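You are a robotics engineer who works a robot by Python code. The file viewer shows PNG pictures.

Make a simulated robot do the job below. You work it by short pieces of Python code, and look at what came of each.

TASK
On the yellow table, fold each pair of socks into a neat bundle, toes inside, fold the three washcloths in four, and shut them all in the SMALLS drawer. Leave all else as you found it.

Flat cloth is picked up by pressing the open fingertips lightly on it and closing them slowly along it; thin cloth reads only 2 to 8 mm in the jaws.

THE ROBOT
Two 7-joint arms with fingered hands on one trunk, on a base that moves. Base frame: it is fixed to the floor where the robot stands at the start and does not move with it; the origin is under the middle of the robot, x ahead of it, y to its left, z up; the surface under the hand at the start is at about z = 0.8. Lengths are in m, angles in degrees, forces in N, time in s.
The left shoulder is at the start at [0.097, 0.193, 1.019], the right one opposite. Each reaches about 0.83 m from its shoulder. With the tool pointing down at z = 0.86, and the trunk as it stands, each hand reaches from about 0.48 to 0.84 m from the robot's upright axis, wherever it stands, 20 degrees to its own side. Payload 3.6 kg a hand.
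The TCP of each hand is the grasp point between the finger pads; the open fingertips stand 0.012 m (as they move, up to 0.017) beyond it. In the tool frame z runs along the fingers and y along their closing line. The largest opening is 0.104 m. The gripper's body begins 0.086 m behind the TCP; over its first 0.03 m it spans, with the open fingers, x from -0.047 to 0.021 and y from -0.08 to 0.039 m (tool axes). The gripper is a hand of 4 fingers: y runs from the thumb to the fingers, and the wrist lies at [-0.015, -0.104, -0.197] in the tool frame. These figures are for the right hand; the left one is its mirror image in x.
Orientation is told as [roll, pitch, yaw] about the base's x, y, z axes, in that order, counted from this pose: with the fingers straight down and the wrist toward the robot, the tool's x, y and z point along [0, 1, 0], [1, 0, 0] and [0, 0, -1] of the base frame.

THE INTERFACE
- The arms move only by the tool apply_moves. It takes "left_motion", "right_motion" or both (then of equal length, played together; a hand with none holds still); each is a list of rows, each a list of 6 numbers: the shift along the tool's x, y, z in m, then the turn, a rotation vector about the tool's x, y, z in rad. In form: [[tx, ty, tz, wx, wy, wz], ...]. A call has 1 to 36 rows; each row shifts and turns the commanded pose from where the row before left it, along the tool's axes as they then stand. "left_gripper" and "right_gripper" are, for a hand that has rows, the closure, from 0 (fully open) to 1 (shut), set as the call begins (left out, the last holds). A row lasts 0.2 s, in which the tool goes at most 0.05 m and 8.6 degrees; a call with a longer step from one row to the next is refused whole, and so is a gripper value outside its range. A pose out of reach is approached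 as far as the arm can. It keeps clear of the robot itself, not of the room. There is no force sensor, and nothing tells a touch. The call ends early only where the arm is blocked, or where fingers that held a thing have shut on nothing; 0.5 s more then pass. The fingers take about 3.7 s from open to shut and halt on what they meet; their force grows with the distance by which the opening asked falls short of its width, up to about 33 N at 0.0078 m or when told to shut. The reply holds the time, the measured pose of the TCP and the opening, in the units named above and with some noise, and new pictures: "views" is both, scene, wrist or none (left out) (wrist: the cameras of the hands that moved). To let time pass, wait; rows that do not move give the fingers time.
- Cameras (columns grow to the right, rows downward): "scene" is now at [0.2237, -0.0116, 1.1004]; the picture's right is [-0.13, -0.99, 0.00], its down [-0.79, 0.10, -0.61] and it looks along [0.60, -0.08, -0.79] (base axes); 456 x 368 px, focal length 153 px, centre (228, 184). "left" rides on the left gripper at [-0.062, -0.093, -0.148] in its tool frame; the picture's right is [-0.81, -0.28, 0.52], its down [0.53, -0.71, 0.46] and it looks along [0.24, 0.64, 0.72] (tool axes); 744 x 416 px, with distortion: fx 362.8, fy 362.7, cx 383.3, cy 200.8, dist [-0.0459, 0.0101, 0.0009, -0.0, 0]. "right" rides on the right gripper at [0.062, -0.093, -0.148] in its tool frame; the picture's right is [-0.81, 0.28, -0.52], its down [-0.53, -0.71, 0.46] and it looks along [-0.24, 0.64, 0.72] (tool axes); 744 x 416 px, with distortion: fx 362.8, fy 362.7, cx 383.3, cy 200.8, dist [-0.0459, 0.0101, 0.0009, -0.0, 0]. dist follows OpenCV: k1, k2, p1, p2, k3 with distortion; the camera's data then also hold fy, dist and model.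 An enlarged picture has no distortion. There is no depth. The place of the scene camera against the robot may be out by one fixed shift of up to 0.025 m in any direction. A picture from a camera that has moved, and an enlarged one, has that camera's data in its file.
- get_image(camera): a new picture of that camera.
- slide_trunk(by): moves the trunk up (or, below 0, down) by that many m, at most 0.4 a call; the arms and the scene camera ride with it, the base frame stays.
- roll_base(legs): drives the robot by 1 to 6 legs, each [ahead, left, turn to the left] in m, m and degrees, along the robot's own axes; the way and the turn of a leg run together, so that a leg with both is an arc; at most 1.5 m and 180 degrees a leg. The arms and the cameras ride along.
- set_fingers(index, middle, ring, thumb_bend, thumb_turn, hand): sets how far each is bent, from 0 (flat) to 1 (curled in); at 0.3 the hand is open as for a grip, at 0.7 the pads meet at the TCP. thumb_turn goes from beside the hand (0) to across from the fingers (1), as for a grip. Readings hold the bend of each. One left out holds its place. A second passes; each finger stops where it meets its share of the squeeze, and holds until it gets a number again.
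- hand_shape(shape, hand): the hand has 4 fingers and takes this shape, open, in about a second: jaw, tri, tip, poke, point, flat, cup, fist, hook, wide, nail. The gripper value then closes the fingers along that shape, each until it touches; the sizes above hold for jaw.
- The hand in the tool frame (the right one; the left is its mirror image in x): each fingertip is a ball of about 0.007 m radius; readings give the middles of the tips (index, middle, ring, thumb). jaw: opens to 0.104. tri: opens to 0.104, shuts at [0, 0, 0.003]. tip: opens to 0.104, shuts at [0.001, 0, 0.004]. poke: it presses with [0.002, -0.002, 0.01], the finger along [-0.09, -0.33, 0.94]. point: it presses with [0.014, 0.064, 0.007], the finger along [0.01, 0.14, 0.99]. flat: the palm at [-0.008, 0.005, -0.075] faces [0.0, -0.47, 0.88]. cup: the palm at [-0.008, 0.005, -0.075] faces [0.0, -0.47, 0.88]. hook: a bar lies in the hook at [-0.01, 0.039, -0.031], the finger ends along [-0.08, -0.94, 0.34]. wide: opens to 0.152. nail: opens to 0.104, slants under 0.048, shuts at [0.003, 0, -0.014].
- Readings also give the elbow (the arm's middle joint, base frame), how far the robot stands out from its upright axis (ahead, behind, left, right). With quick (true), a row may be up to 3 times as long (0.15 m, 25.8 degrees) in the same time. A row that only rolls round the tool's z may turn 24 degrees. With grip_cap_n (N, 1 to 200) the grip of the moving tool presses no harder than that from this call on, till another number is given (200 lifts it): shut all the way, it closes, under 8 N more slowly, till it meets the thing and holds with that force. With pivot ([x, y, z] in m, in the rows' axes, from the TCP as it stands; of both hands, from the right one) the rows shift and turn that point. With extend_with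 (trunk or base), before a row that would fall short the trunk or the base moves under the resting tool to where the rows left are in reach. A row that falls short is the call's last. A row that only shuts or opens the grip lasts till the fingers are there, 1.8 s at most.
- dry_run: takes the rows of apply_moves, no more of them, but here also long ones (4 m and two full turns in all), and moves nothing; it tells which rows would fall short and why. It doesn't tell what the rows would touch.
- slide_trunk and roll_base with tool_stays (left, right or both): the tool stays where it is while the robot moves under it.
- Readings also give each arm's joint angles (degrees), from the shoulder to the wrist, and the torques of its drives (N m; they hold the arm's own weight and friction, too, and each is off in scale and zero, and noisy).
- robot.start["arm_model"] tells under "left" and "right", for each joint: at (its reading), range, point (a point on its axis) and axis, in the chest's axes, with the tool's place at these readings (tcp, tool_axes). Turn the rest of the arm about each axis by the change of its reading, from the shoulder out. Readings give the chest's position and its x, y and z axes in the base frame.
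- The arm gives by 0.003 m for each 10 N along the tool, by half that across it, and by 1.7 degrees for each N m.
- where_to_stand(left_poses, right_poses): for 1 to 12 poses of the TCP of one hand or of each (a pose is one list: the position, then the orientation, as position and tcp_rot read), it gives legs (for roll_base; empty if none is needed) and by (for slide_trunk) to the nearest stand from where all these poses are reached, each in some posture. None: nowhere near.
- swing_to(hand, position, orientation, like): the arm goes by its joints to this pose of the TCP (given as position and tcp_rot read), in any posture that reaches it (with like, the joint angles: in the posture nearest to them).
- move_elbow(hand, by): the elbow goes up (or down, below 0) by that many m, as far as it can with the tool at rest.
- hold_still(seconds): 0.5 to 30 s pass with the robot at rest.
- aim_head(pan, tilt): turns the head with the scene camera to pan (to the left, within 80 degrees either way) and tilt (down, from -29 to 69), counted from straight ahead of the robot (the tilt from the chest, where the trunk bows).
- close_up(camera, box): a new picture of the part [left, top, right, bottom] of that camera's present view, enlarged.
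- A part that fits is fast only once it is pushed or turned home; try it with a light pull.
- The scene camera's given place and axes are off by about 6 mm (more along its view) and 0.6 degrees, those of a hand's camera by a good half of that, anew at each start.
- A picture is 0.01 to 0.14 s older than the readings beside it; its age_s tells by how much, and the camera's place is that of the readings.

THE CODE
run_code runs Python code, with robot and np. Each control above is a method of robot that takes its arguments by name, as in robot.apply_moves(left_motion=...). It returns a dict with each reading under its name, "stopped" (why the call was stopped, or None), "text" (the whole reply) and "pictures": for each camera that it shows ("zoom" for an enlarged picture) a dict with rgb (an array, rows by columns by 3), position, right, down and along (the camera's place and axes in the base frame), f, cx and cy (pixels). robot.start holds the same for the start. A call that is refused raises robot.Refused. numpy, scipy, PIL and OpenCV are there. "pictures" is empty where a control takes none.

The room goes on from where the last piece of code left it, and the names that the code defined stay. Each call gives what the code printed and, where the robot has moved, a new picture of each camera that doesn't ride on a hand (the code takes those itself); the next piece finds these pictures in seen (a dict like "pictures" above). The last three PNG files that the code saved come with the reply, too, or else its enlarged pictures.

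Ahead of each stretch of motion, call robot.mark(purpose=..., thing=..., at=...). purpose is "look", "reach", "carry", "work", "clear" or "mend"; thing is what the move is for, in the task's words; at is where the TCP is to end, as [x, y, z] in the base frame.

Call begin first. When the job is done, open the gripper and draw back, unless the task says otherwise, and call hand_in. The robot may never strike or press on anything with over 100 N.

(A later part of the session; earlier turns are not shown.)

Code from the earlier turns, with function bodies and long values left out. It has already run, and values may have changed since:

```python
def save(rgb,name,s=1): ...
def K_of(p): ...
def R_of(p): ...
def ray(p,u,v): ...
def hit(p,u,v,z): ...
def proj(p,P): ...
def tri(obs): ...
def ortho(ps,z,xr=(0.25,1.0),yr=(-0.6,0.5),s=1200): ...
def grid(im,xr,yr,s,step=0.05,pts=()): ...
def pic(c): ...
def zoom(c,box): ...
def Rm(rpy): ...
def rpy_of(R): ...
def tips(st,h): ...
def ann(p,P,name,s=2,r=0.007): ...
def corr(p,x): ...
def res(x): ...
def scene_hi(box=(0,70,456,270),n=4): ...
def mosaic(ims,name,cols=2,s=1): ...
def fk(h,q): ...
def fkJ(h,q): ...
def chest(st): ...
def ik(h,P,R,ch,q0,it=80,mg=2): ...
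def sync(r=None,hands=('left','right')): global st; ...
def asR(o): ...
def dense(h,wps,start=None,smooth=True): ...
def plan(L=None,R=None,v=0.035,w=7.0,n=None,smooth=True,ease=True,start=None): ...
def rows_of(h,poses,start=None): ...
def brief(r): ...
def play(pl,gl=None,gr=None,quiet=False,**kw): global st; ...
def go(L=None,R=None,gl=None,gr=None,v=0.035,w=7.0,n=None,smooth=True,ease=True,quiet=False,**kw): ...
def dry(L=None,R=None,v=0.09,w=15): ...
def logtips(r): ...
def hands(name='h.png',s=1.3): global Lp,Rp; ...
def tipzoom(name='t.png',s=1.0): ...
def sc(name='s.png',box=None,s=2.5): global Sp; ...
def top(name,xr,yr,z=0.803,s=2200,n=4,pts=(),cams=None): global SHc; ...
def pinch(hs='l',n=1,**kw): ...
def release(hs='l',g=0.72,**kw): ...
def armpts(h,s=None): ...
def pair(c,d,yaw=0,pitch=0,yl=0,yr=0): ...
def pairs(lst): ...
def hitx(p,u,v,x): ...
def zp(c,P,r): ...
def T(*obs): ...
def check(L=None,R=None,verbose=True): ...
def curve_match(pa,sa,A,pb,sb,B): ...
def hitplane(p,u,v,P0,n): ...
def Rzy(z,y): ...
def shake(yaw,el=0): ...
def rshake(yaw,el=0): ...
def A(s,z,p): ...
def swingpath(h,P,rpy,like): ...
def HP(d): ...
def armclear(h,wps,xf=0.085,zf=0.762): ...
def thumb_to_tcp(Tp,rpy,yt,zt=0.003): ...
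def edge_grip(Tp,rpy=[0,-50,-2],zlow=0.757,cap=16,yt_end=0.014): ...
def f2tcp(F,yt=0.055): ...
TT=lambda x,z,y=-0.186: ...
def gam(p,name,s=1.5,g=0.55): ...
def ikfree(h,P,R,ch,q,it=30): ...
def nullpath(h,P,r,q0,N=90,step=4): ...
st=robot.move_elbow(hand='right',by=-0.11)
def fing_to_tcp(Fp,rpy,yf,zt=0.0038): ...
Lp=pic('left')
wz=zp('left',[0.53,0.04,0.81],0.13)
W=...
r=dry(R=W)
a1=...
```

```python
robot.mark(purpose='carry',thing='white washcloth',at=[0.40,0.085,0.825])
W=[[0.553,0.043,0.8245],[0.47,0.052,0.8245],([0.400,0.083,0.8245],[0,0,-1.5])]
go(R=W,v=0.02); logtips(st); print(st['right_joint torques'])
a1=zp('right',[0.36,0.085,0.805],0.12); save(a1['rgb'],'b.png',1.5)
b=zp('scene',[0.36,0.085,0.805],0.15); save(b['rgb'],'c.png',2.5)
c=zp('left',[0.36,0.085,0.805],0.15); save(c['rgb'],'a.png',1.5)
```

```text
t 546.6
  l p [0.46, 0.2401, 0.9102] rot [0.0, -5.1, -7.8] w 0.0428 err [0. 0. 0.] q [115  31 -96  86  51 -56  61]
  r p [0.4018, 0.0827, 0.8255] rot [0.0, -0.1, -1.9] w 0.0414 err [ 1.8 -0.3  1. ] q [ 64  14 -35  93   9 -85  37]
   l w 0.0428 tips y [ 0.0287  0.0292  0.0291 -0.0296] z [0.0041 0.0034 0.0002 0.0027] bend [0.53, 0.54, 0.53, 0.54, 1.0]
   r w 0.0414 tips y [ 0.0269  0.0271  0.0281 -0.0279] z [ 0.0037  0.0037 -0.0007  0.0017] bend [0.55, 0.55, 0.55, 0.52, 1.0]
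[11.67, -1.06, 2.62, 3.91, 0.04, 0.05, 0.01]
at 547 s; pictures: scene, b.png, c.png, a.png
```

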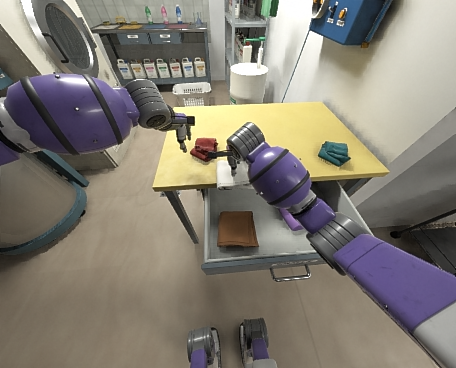

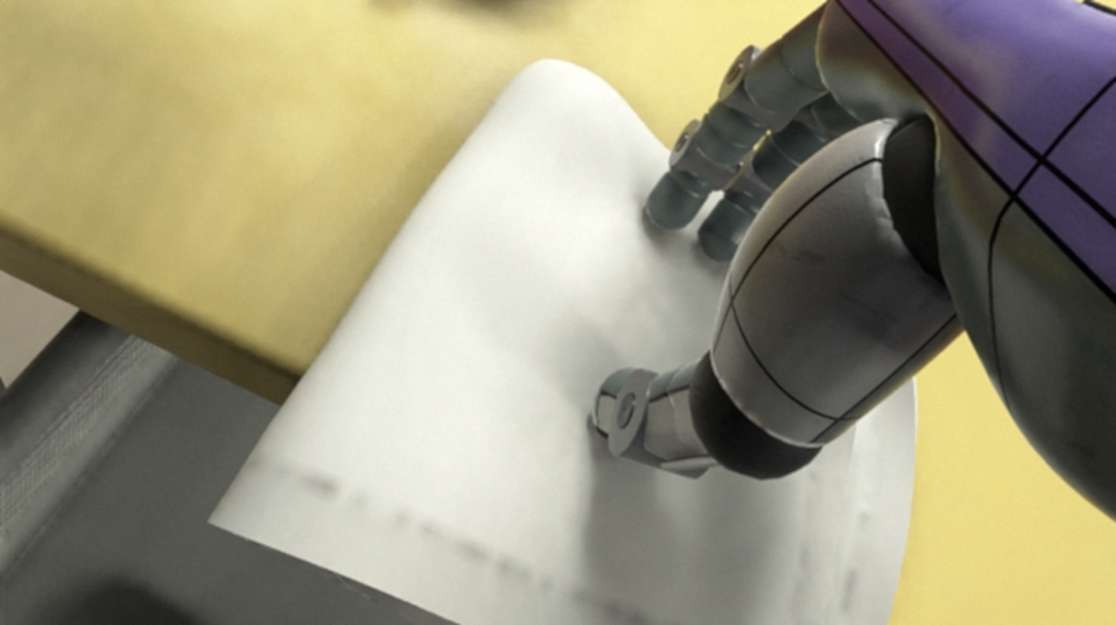

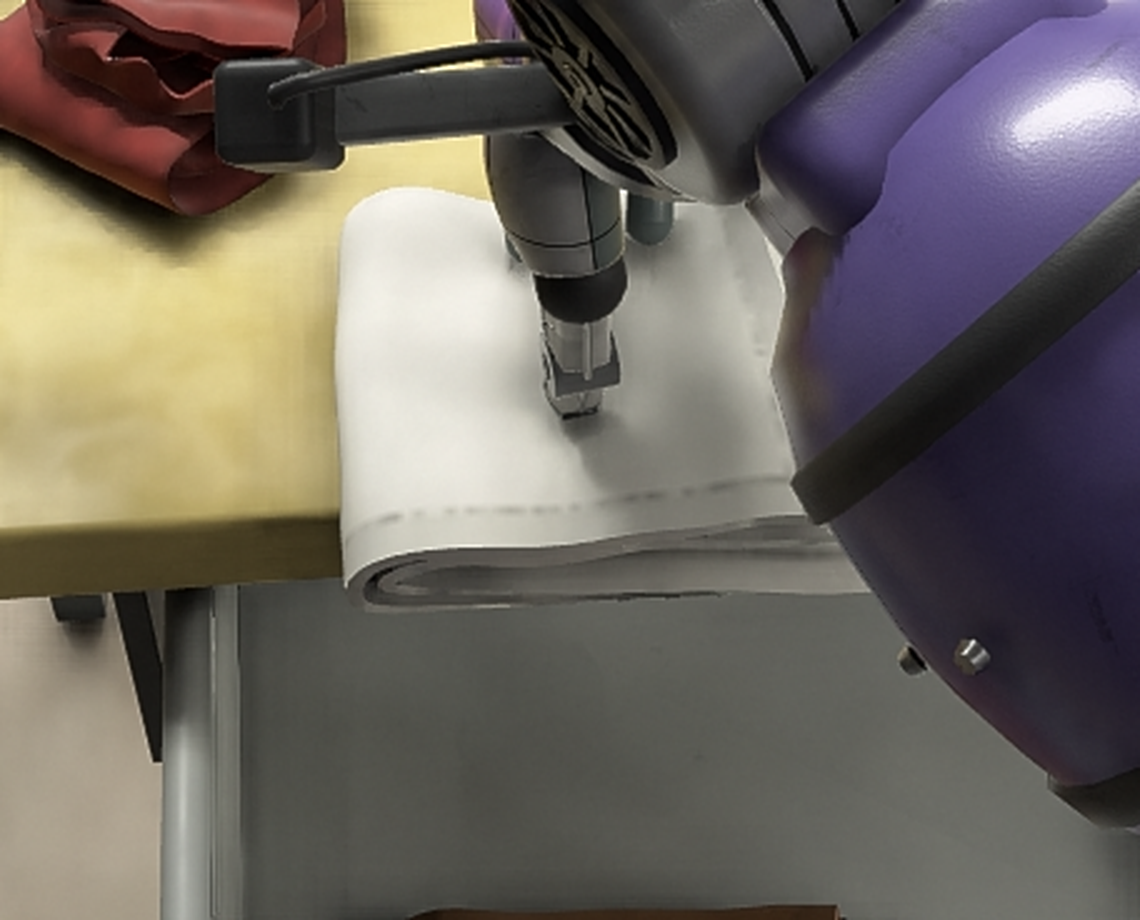

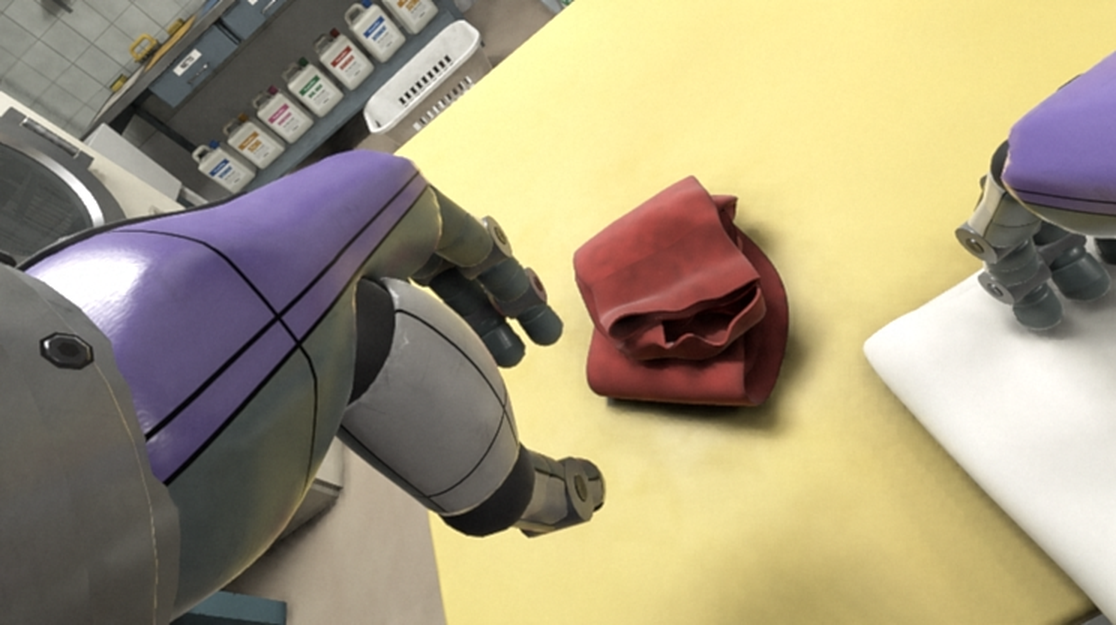

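```python
print('near-left',T((a1,1.5,209,521),(b,2.5,346,582)))
for nm,u,v,z in [('table edge',100,265,0.799),('table edge',295,372,0.799),('top hem',330,572,0.82),('top hem',450,620,0.82),('corner',209,521,0.812)]: print(nm,hit(a1,u/1.5,v/1.5,z).round(4))
for nm,u,v,z in [('table edge',200,522,0.799),('bot',600,600,0.796),('bot',850,592,0.796),('top',600,540,0.82),('far',580,200,0.82),('far',400,188,0.825)]: print(nm,hit(b,u/2.5,v/2.5,z).round(4))
```

```text
near-left (array([0.331, 0.147, 0.8  ]), array([0.9, 0.9]))
table edge [0.3634 0.189  0.799 ]
table edge [0.3604 0.1471 0.799 ]
top hem [0.3281 0.1254 0.82  ]
top hem [0.328  0.1029 0.82  ]
corner [0.3295 0.1464 0.812 ]
table edge [0.3551 0.1845 0.799 ]
bot [0.3199 0.0838 0.796 ]
bot [0.3145 0.0197 0.796 ]
top [0.3215 0.0845 0.82  ]
far [0.4388 0.0725 0.82  ]
far [0.4447 0.1225 0.825 ]
at 547 s; pictures: none, as the robot has not moved
```

```python
go(R=[[0.3885,0.0835,0.8245]],v=0.008,quiet=True)
rg=[0,-50,-2]
Ppre=thumb_to_tcp([0.278,0.088,0.760],rg,0.058)
W=[([0.385,0.084,0.858],[0,-5,-2]),([0.335,0.086,0.868],[0,-28,-2]),(list(Ppre+[-0.002,0,0.022]),[0,-47,-2]),(list(Ppre),rg)]
r=dry(R=W); armclear('right',W)
robot.mark(purpose='reach',thing='white washcloth',at=list(Ppre))
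go(R=W[:1],v=0.018,ease=False,quiet=True)
go(R=W[1:],v=0.03,gr=0.03)
a1=zp('right',[0.34,0.085,0.805],0.11); save(a1['rgb'],'b.png',1.5)
b=zp('scene',[0.36,0.085,0.805],0.15); save(b['rgb'],'c.png',2.5); print(tips(st,'right').round(3))
```

```text
4 rows: every row is in reach
right fingertips at the last pose, as now bent (base frame): [[0.33, 0.092, 0.821], [0.329, 0.075, 0.821], [0.325, 0.059, 0.82], [0.302, 0.088, 0.789]]
clear over drawer front: forearm 0.040 camera 0.054 hand 0.045 q [ 30.  24. -47. 109. -67. -53.  85.] elbow [-0.1  -0.14  0.87]
t 551.4
  l p [0.4601, 0.2402, 0.9101] rot [0.0, -5.1, -7.8] w 0.0428 err [ 0.1  0.1 -0.1] q [115  31 -96  86  51 -56  61]
  r p [0.3134, 0.0876, 0.8062] rot [-0.2, -50.0, -1.9] w 0.0968 err [ 0.4  0.8 -0.2] q [ 31  24 -48 109 -67 -54  85]
[[0.353 0.093 0.848]
 [0.354 0.075 0.848]
 [0.35  0.059 0.85 ]
 [0.277 0.089 0.761]]
at 551 s; pictures: scene, b.png, c.png
```

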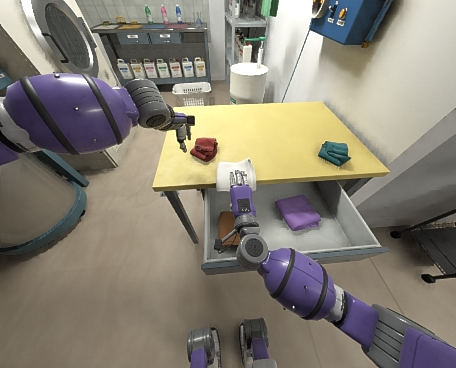

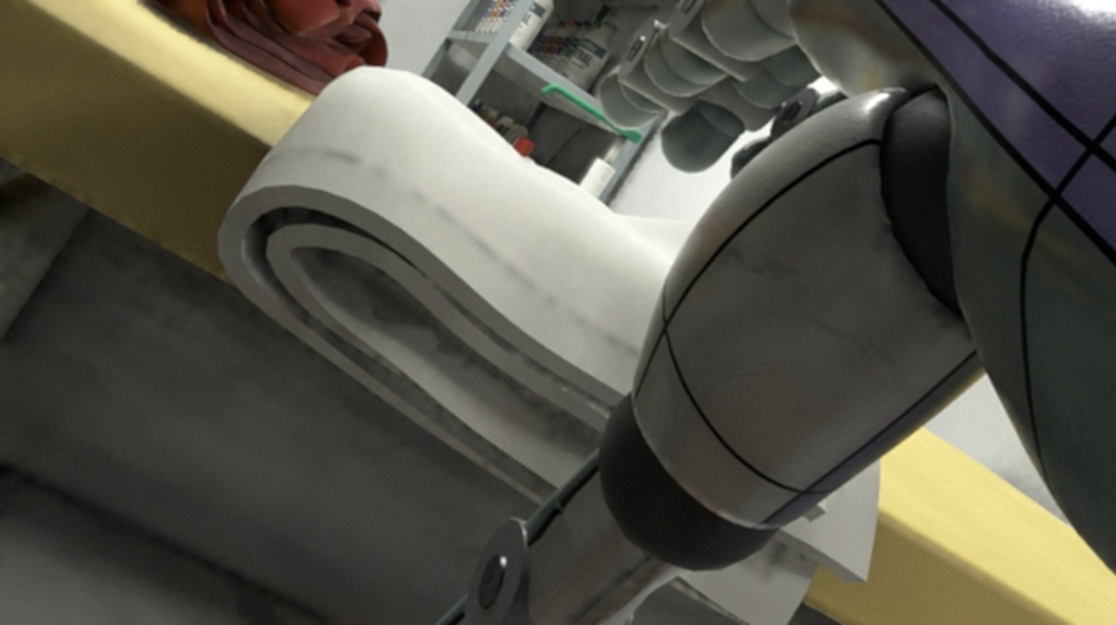

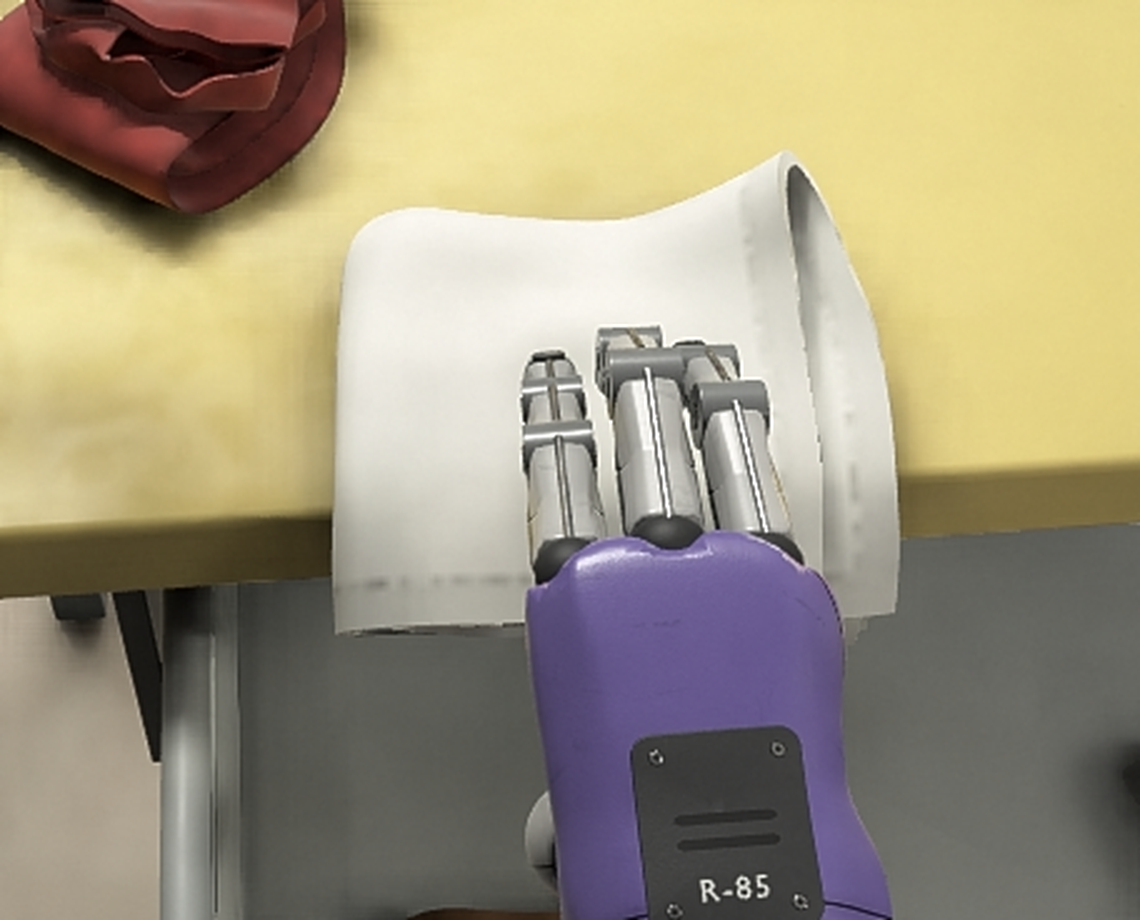

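```python
print('near-left',T((a1,1.5,219,240),(b,2.5,335,631)),'right top corner',T((a1,1.5,866,581),(b,2.5,895,612)))
for u,v in [(300,340),(450,445),(540,502),(680,592),(745,622)]:
    print([hitx(a1,u/1.5,v/1.5,x).round(3) for x in (0.31,0.32,0.33)])
print('top',[hitx(a1,610/1.5,395/1.5,x).round(3) for x in (0.31,0.32,0.33)])
```

```text
near-left (array([0.323, 0.15 , 0.788]), array([1.7, 1.7])) right top corner (array([0.31 , 0.011, 0.794]), array([2.1, 2.1]))
[array([0.31 , 0.13 , 0.784]), array([0.32 , 0.129, 0.781]), array([0.33 , 0.127, 0.778])]
[array([0.31 , 0.099, 0.78 ]), array([0.32 , 0.096, 0.777]), array([0.33 , 0.092, 0.774])]
[array([0.31 , 0.079, 0.779]), array([0.32 , 0.075, 0.776]), array([0.33 , 0.07 , 0.772])]
[array([0.31 , 0.046, 0.776]), array([0.32 , 0.04 , 0.773]), array([0.33 , 0.033, 0.77 ])]
[array([0.31 , 0.031, 0.777]), array([0.32 , 0.024, 0.774]), array([0.33 , 0.016, 0.77 ])]
top [array([0.31 , 0.079, 0.801]), array([0.32 , 0.075, 0.799]), array([0.33 , 0.07 , 0.797])]
at 551 s; pictures: none, as the robot has not moved
```

```python
robot.mark(purpose='reach',thing='white washcloth',at=list(thumb_to_tcp([0.339,0.086,0.808],rg,0.058)))
P1=thumb_to_tcp([0.305,0.087,0.754],rg,0.058); P2=thumb_to_tcp([0.337,0.086,0.757],rg,0.058); P3=thumb_to_tcp([0.339,0.086,0.806],rg,0.058)
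go(R=[list(P1),list(P2),list(P3)],v=0.018)
a1=zp('right',[0.35,0.085,0.815],0.11); save(a1['rgb'],'b.png',1.5)
b=zp('scene',[0.36,0.085,0.805],0.15); save(b['rgb'],'c.png',2.5); print(tips(st,'right').round(3))
```

```text
t 553.5
  l p [0.4601, 0.2402, 0.9101] rot [0.0, -5.1, -7.8] w 0.0428 err [ 0.1  0.1 -0.1] q [115  31 -96  86  51 -56  61]
  r p [0.375, 0.0847, 0.8522] rot [-0.4, -49.8, -1.9] w 0.0968 err [ 1.  -0.1 -0.2] q [ 41  23 -46 108 -54 -53  75]
[[0.415 0.09  0.894]
 [0.415 0.072 0.894]
 [0.412 0.056 0.896]
 [0.339 0.086 0.807]]
at 554 s; pictures: scene, b.png, c.png
```

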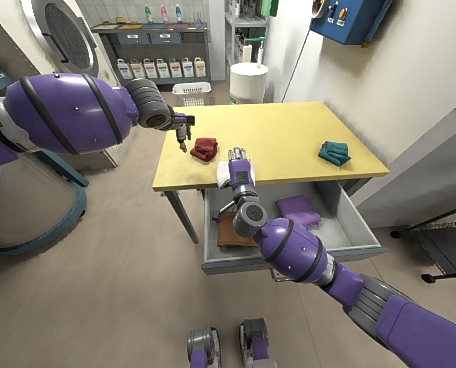

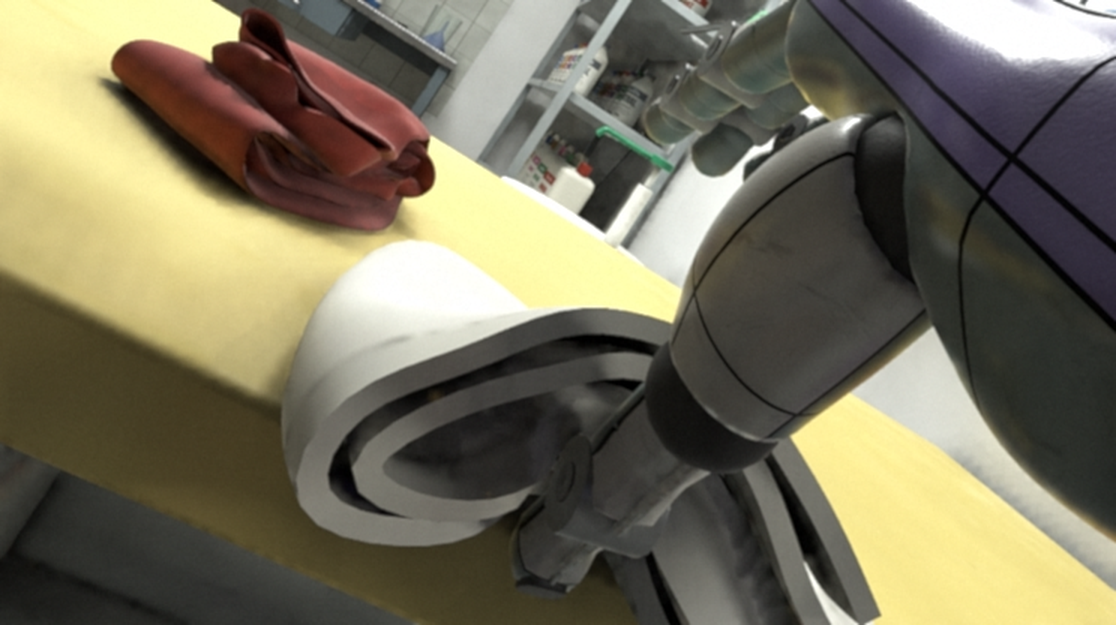

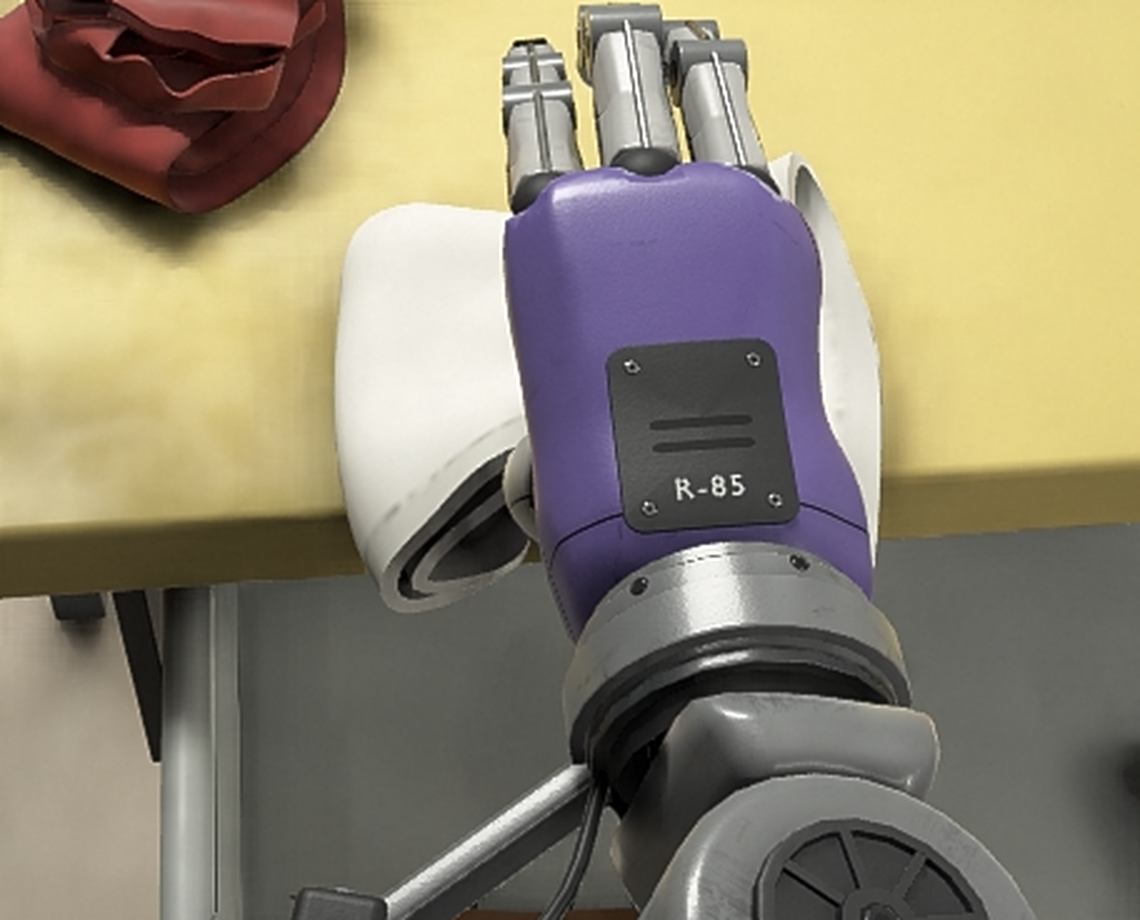

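```python
P=thumb_to_tcp([0.340,0.086,0.811],rg,0.017)
robot.mark(purpose='reach',thing='white washcloth',at=list(P))
go(R=[list(P)],n=13,ease=False,gr=1,grip_cap_n=14); logtips(st)
a1=zp('right',[0.35,0.085,0.815],0.11); save(a1['rgb'],'b.png',1.5)
b=zp('scene',[0.36,0.085,0.805],0.15); save(b['rgb'],'c.png',2.5); print(tips(st,'right').round(3))
```

```text
t 556.7
  l p [0.4601, 0.2402, 0.9101] rot [0.0, -5.1, -7.8] w 0.0428 err [ 0.1  0.1 -0.1] q [115  31 -96  86  51 -56  61]
  r p [0.3502, 0.0858, 0.8259] rot [-0.3, -49.8, -1.9] w 0.0138 err [ 1.6  0.1 -0.1] q [ 36  23 -46 108 -60 -52  80]
   l w 0.0428 tips y [ 0.0287  0.0292  0.0291 -0.0296] z [0.0041 0.0034 0.0002 0.0027] bend [0.53, 0.54, 0.53, 0.54, 1.0]
   r w 0.0138 tips y [ 0.011   0.013   0.0122 -0.0223] z [0.0052 0.0041 0.0005 0.0044] bend [0.65, 0.65, 0.66, 0.61, 1.0]
[[0.362 0.093 0.831]
 [0.361 0.075 0.833]
 [0.357 0.058 0.835]
 [0.339 0.085 0.806]]
at 557 s; pictures: scene, b.png, c.png
```

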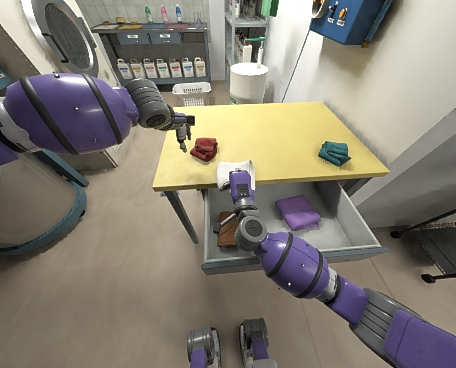

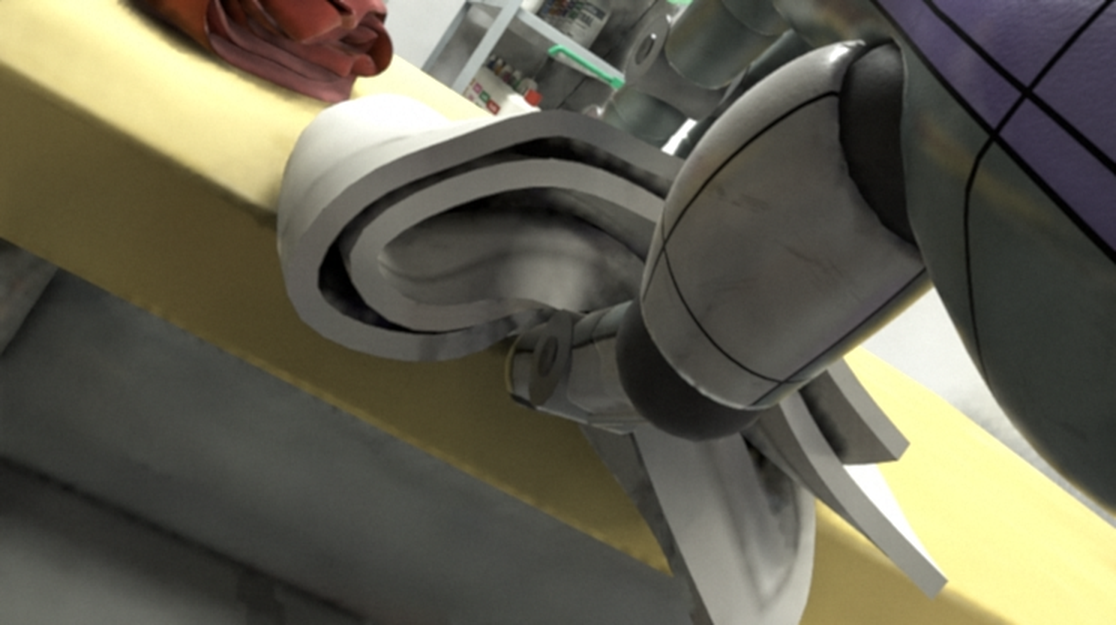

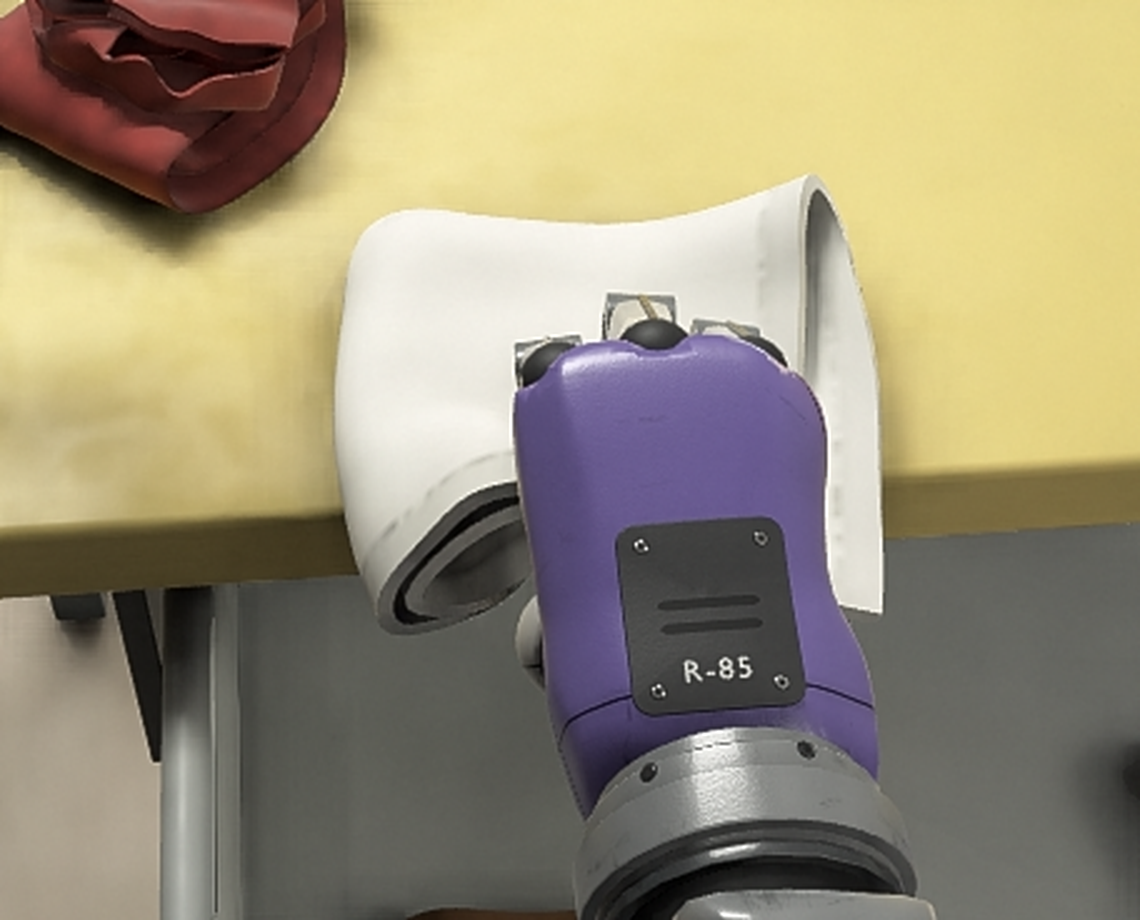

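```python
robot.mark(purpose='carry',thing='white washcloth',at=[0.315,0.087,0.865])
go(R=[[0.342,0.086,0.848],[0.315,0.087,0.865]],v=0.015); logtips(st)
a1=zp('right',[0.34,0.085,0.84],0.12); save(a1['rgb'],'b.png',1.5)
b=zp('scene',[0.34,0.085,0.82],0.15); save(b['rgb'],'c.png',2.5)
c=zp('left',[0.36,0.085,0.83],0.15); save(c['rgb'],'a.png',1.5)
```

```text
t 558.9
  l p [0.4601, 0.2402, 0.9101] rot [0.0, -5.1, -7.8] w 0.0428 err [ 0.1  0.1 -0.1] q [115  31 -96  86  51 -56  61]
  r p [0.3166, 0.0869, 0.865] rot [-0.4, -49.8, -1.8] w 0.0000 err [ 1.6 -0.1  0. ] q [ 34  25 -47 120 -56 -58  72]
   l w 0.0428 tips y [ 0.0287  0.0292  0.0291 -0.0296] z [0.0041 0.0034 0.0002 0.0027] bend [0.53, 0.54, 0.53, 0.54, 1.0]
   r w 0.0 tips y [ 0.0035  0.0035  0.     -0.0196] z [0.0043 0.0047 0.0002 0.0038] bend [0.7, 0.71, 0.71, 0.63, 1.0]
at 559 s; pictures: scene, b.png, c.png, a.png
```

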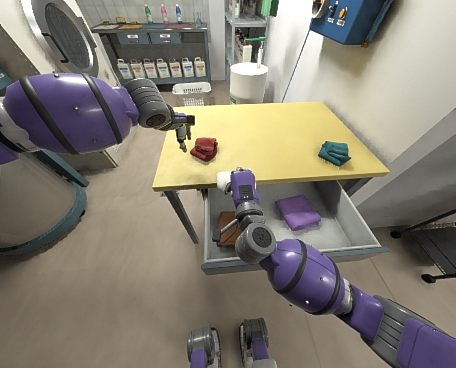

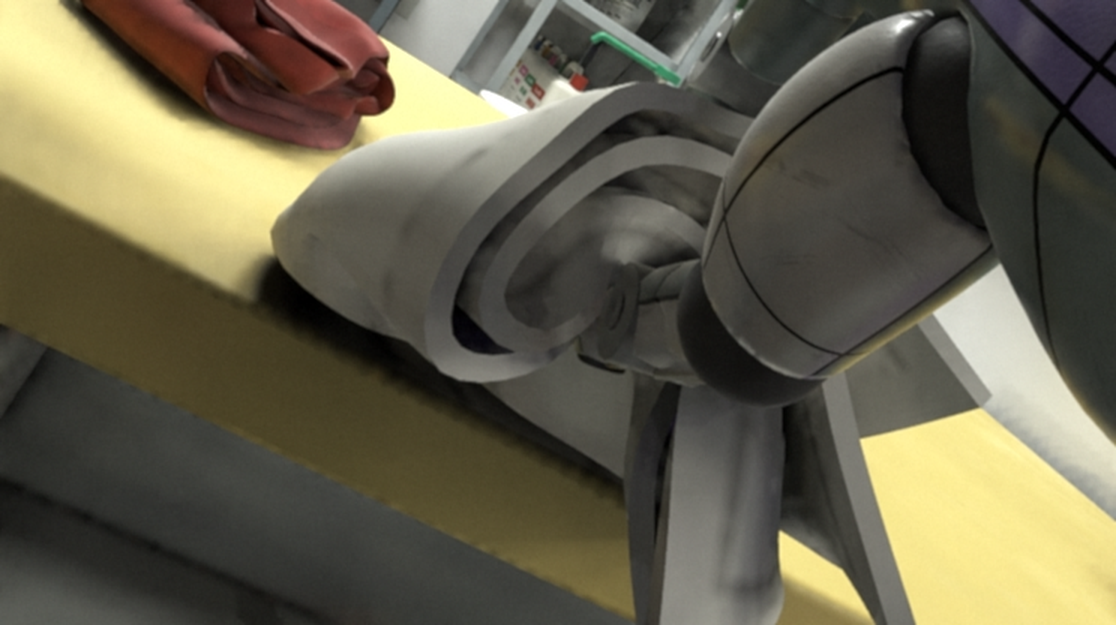

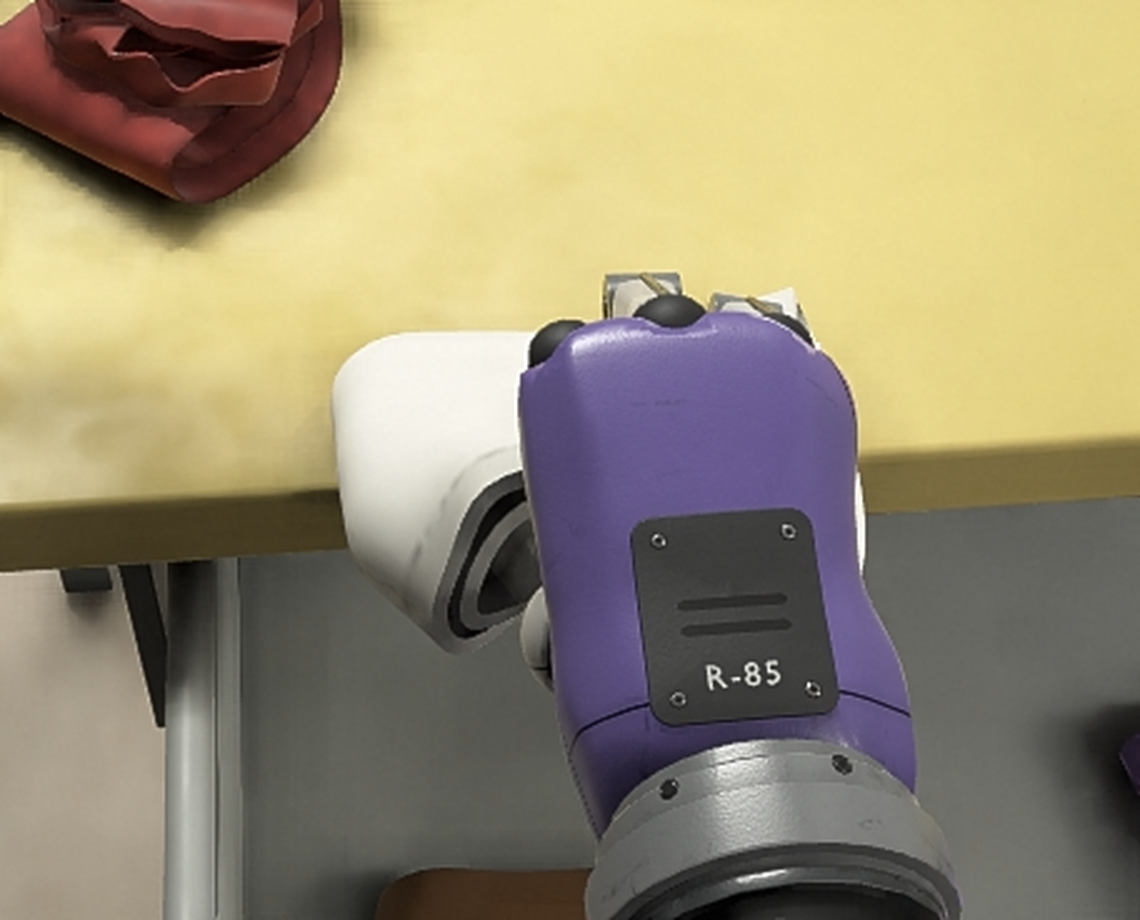

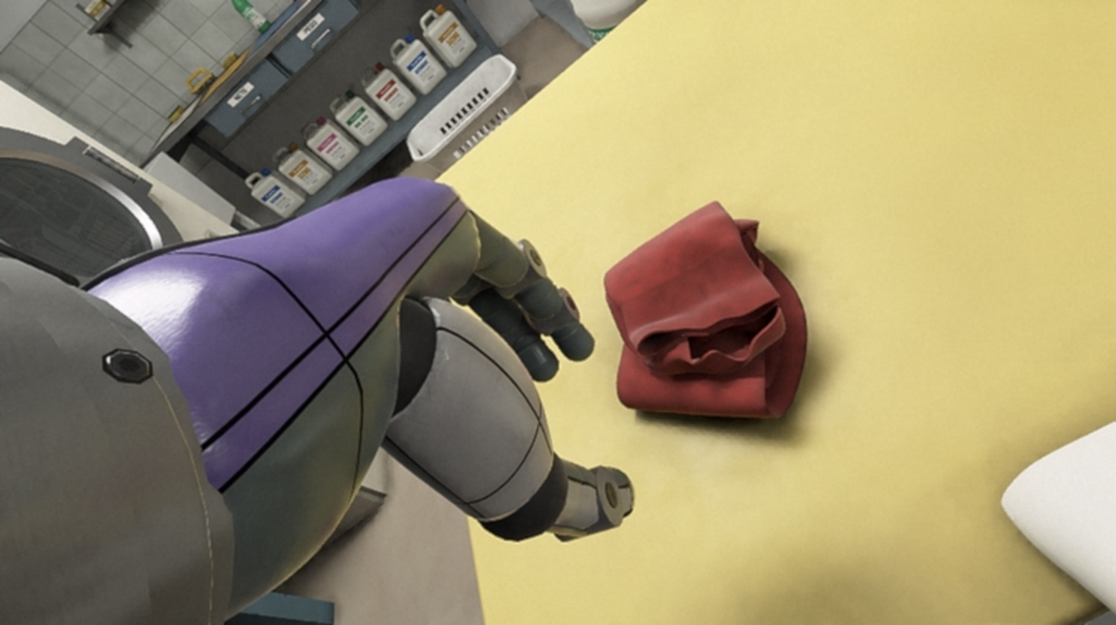

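```python
robot.mark(purpose='carry',thing='white washcloth',at=[0.262,0.075,0.835])
go(R=[[0.275,0.083,0.865],([0.255,0.078,0.855],[0,-48,-2]),([0.262,0.075,0.835],[0,-42,-2])],v=0.016); logtips(st)
a1=zp('right',[0.29,0.075,0.79],0.14); save(a1['rgb'],'b.png',1.5)
b=zp('scene',[0.28,0.085,0.78],0.17); save(b['rgb'],'c.png',2.5)
```

```text
t 561.0
  l p [0.46, 0.2402, 0.9101] rot [0.0, -5.1, -7.8] w 0.0428 err [ 0.   0.1 -0.1] q [115  31 -96  86  51 -56  61]
  r p [0.2626, 0.0749, 0.8356] rot [-0.3, -41.9, -1.7] w 0.0000 err [ 0.6 -0.1  0.6] q [ 26  29 -48 127 -52 -62  69]
   l w 0.0428 tips y [ 0.0287  0.0292  0.0291 -0.0296] z [0.0041 0.0034 0.0002 0.0027] bend [0.53, 0.54, 0.53, 0.54, 1.0]
   r w 0.0 tips y [ 0.0035  0.0017 -0.0002 -0.0196] z [ 0.0039  0.0051 -0.0002  0.0038] bend [0.7, 0.71, 0.72, 0.63, 1.0]
at 562 s; pictures: scene, b.png, c.png
```

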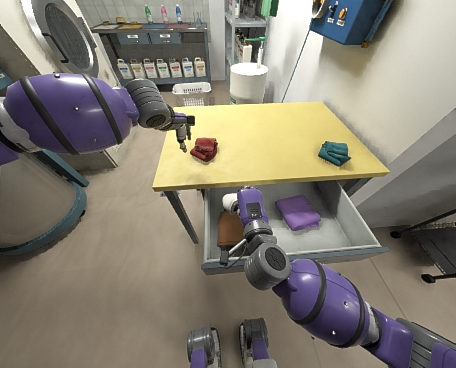

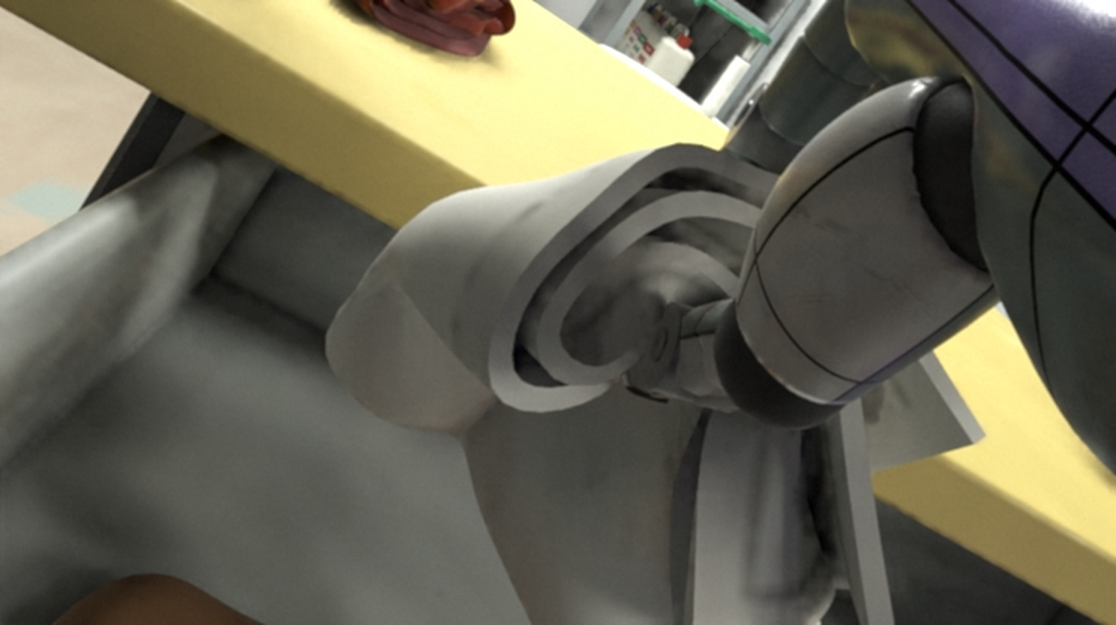

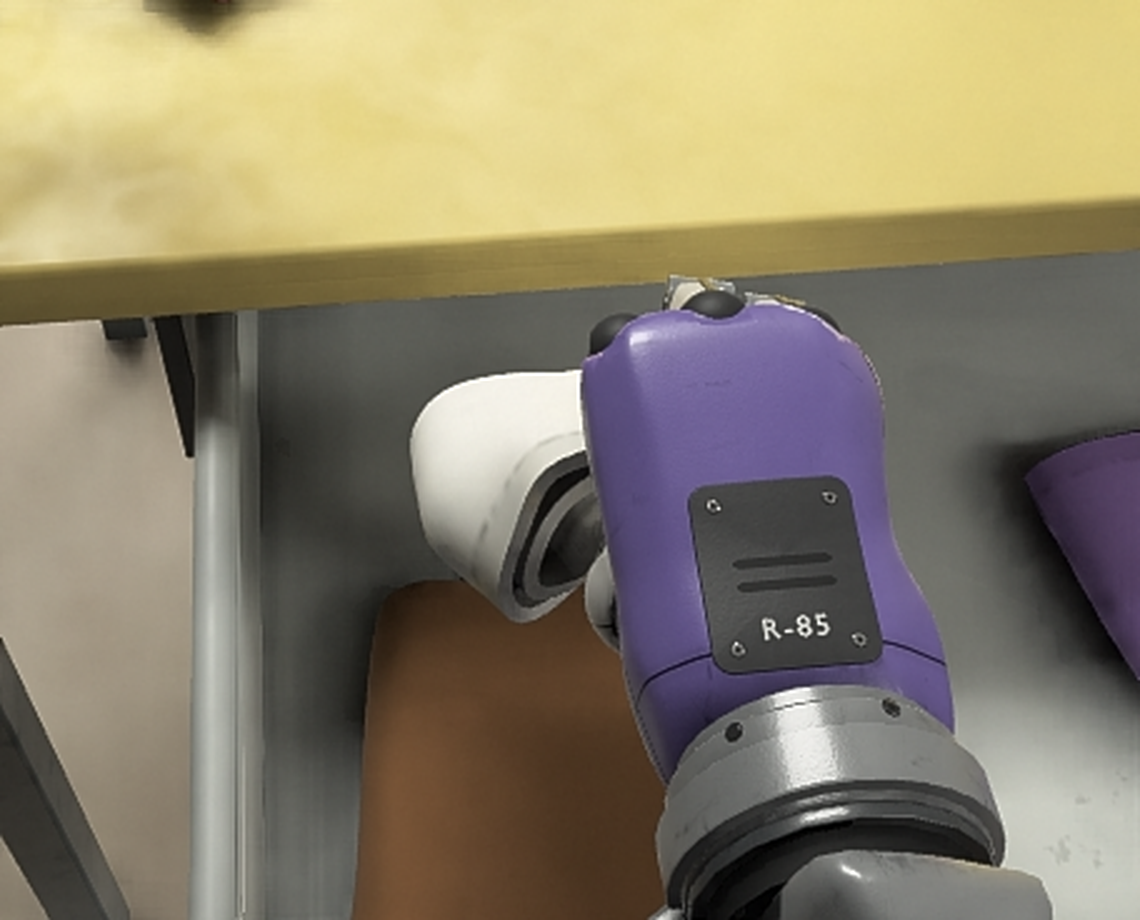

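```python
Rp=pic('right'); gam(Rp,'b.png',1.5,0.7); print(Rp['position'],Rp['right'],Rp['down'],Rp['along'])
```

```text
[0.0982 0.143  0.8845] [-0.1674 -0.8035  0.5714] [-0.2462 -0.5272 -0.8134] [ 0.9547 -0.2768 -0.1095]
at 562 s; pictures: b.png
```

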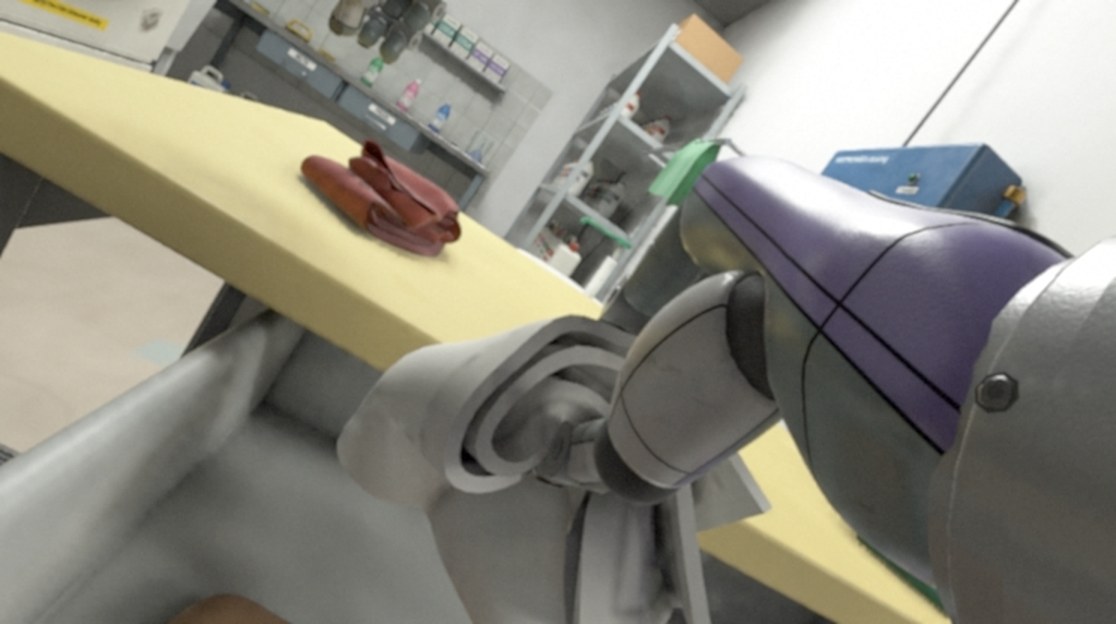

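```python
W=[([0.275,0.06,0.815],[0,-38,-2]),([0.27,0.064,0.785],[0,-33,-2]),([0.255,0.076,0.757],[0,-25,-2])]
armclear('right',W+[([0.232,0.088,0.727],[0,-15,-2]),([0.218,0.09,0.707],[0,-11,-2])])
robot.mark(purpose='carry',thing='white washcloth',at=[0.218,0.09,0.707])
go(R=W,v=0.016); logtips(st)
Rp=pic('right'); gam(Rp,'b.png',1.5,0.7)
b=zp('scene',[0.26,0.085,0.72],0.17); save(b['rgb'],'c.png',2.5)
```

```text
clear over drawer front: forearm 0.064 camera 0.048 hand 0.019 q [ 29.  25. -48. 117. -23. -71.  60.] elbow [-0.1  -0.15  0.87]
t 564.2
  l p [0.4601, 0.2401, 0.9101] rot [0.0, -5.1, -7.8] w 0.0428 err [ 0.1  0.  -0.1] q [115  31 -96  86  51 -56  61]
  r p [0.2558, 0.0758, 0.7573] rot [0.1, -25.0, -2.2] w 0.0000 err [ 0.8 -0.2  0.3] q [ 29  28 -47 120 -35 -65  64]
   l w 0.0428 tips y [ 0.0287  0.0292  0.0291 -0.0296] z [0.0041 0.0034 0.0002 0.0027] bend [0.53, 0.54, 0.53, 0.54, 1.0]
   r w 0.0 tips y [ 0.0023  0.0011 -0.0002 -0.0211] z [ 0.0048  0.0042 -0.0002  0.003 ] bend [0.7, 0.71, 0.72, 0.63, 1.0]
at 564 s; pictures: scene, b.png, c.png
```

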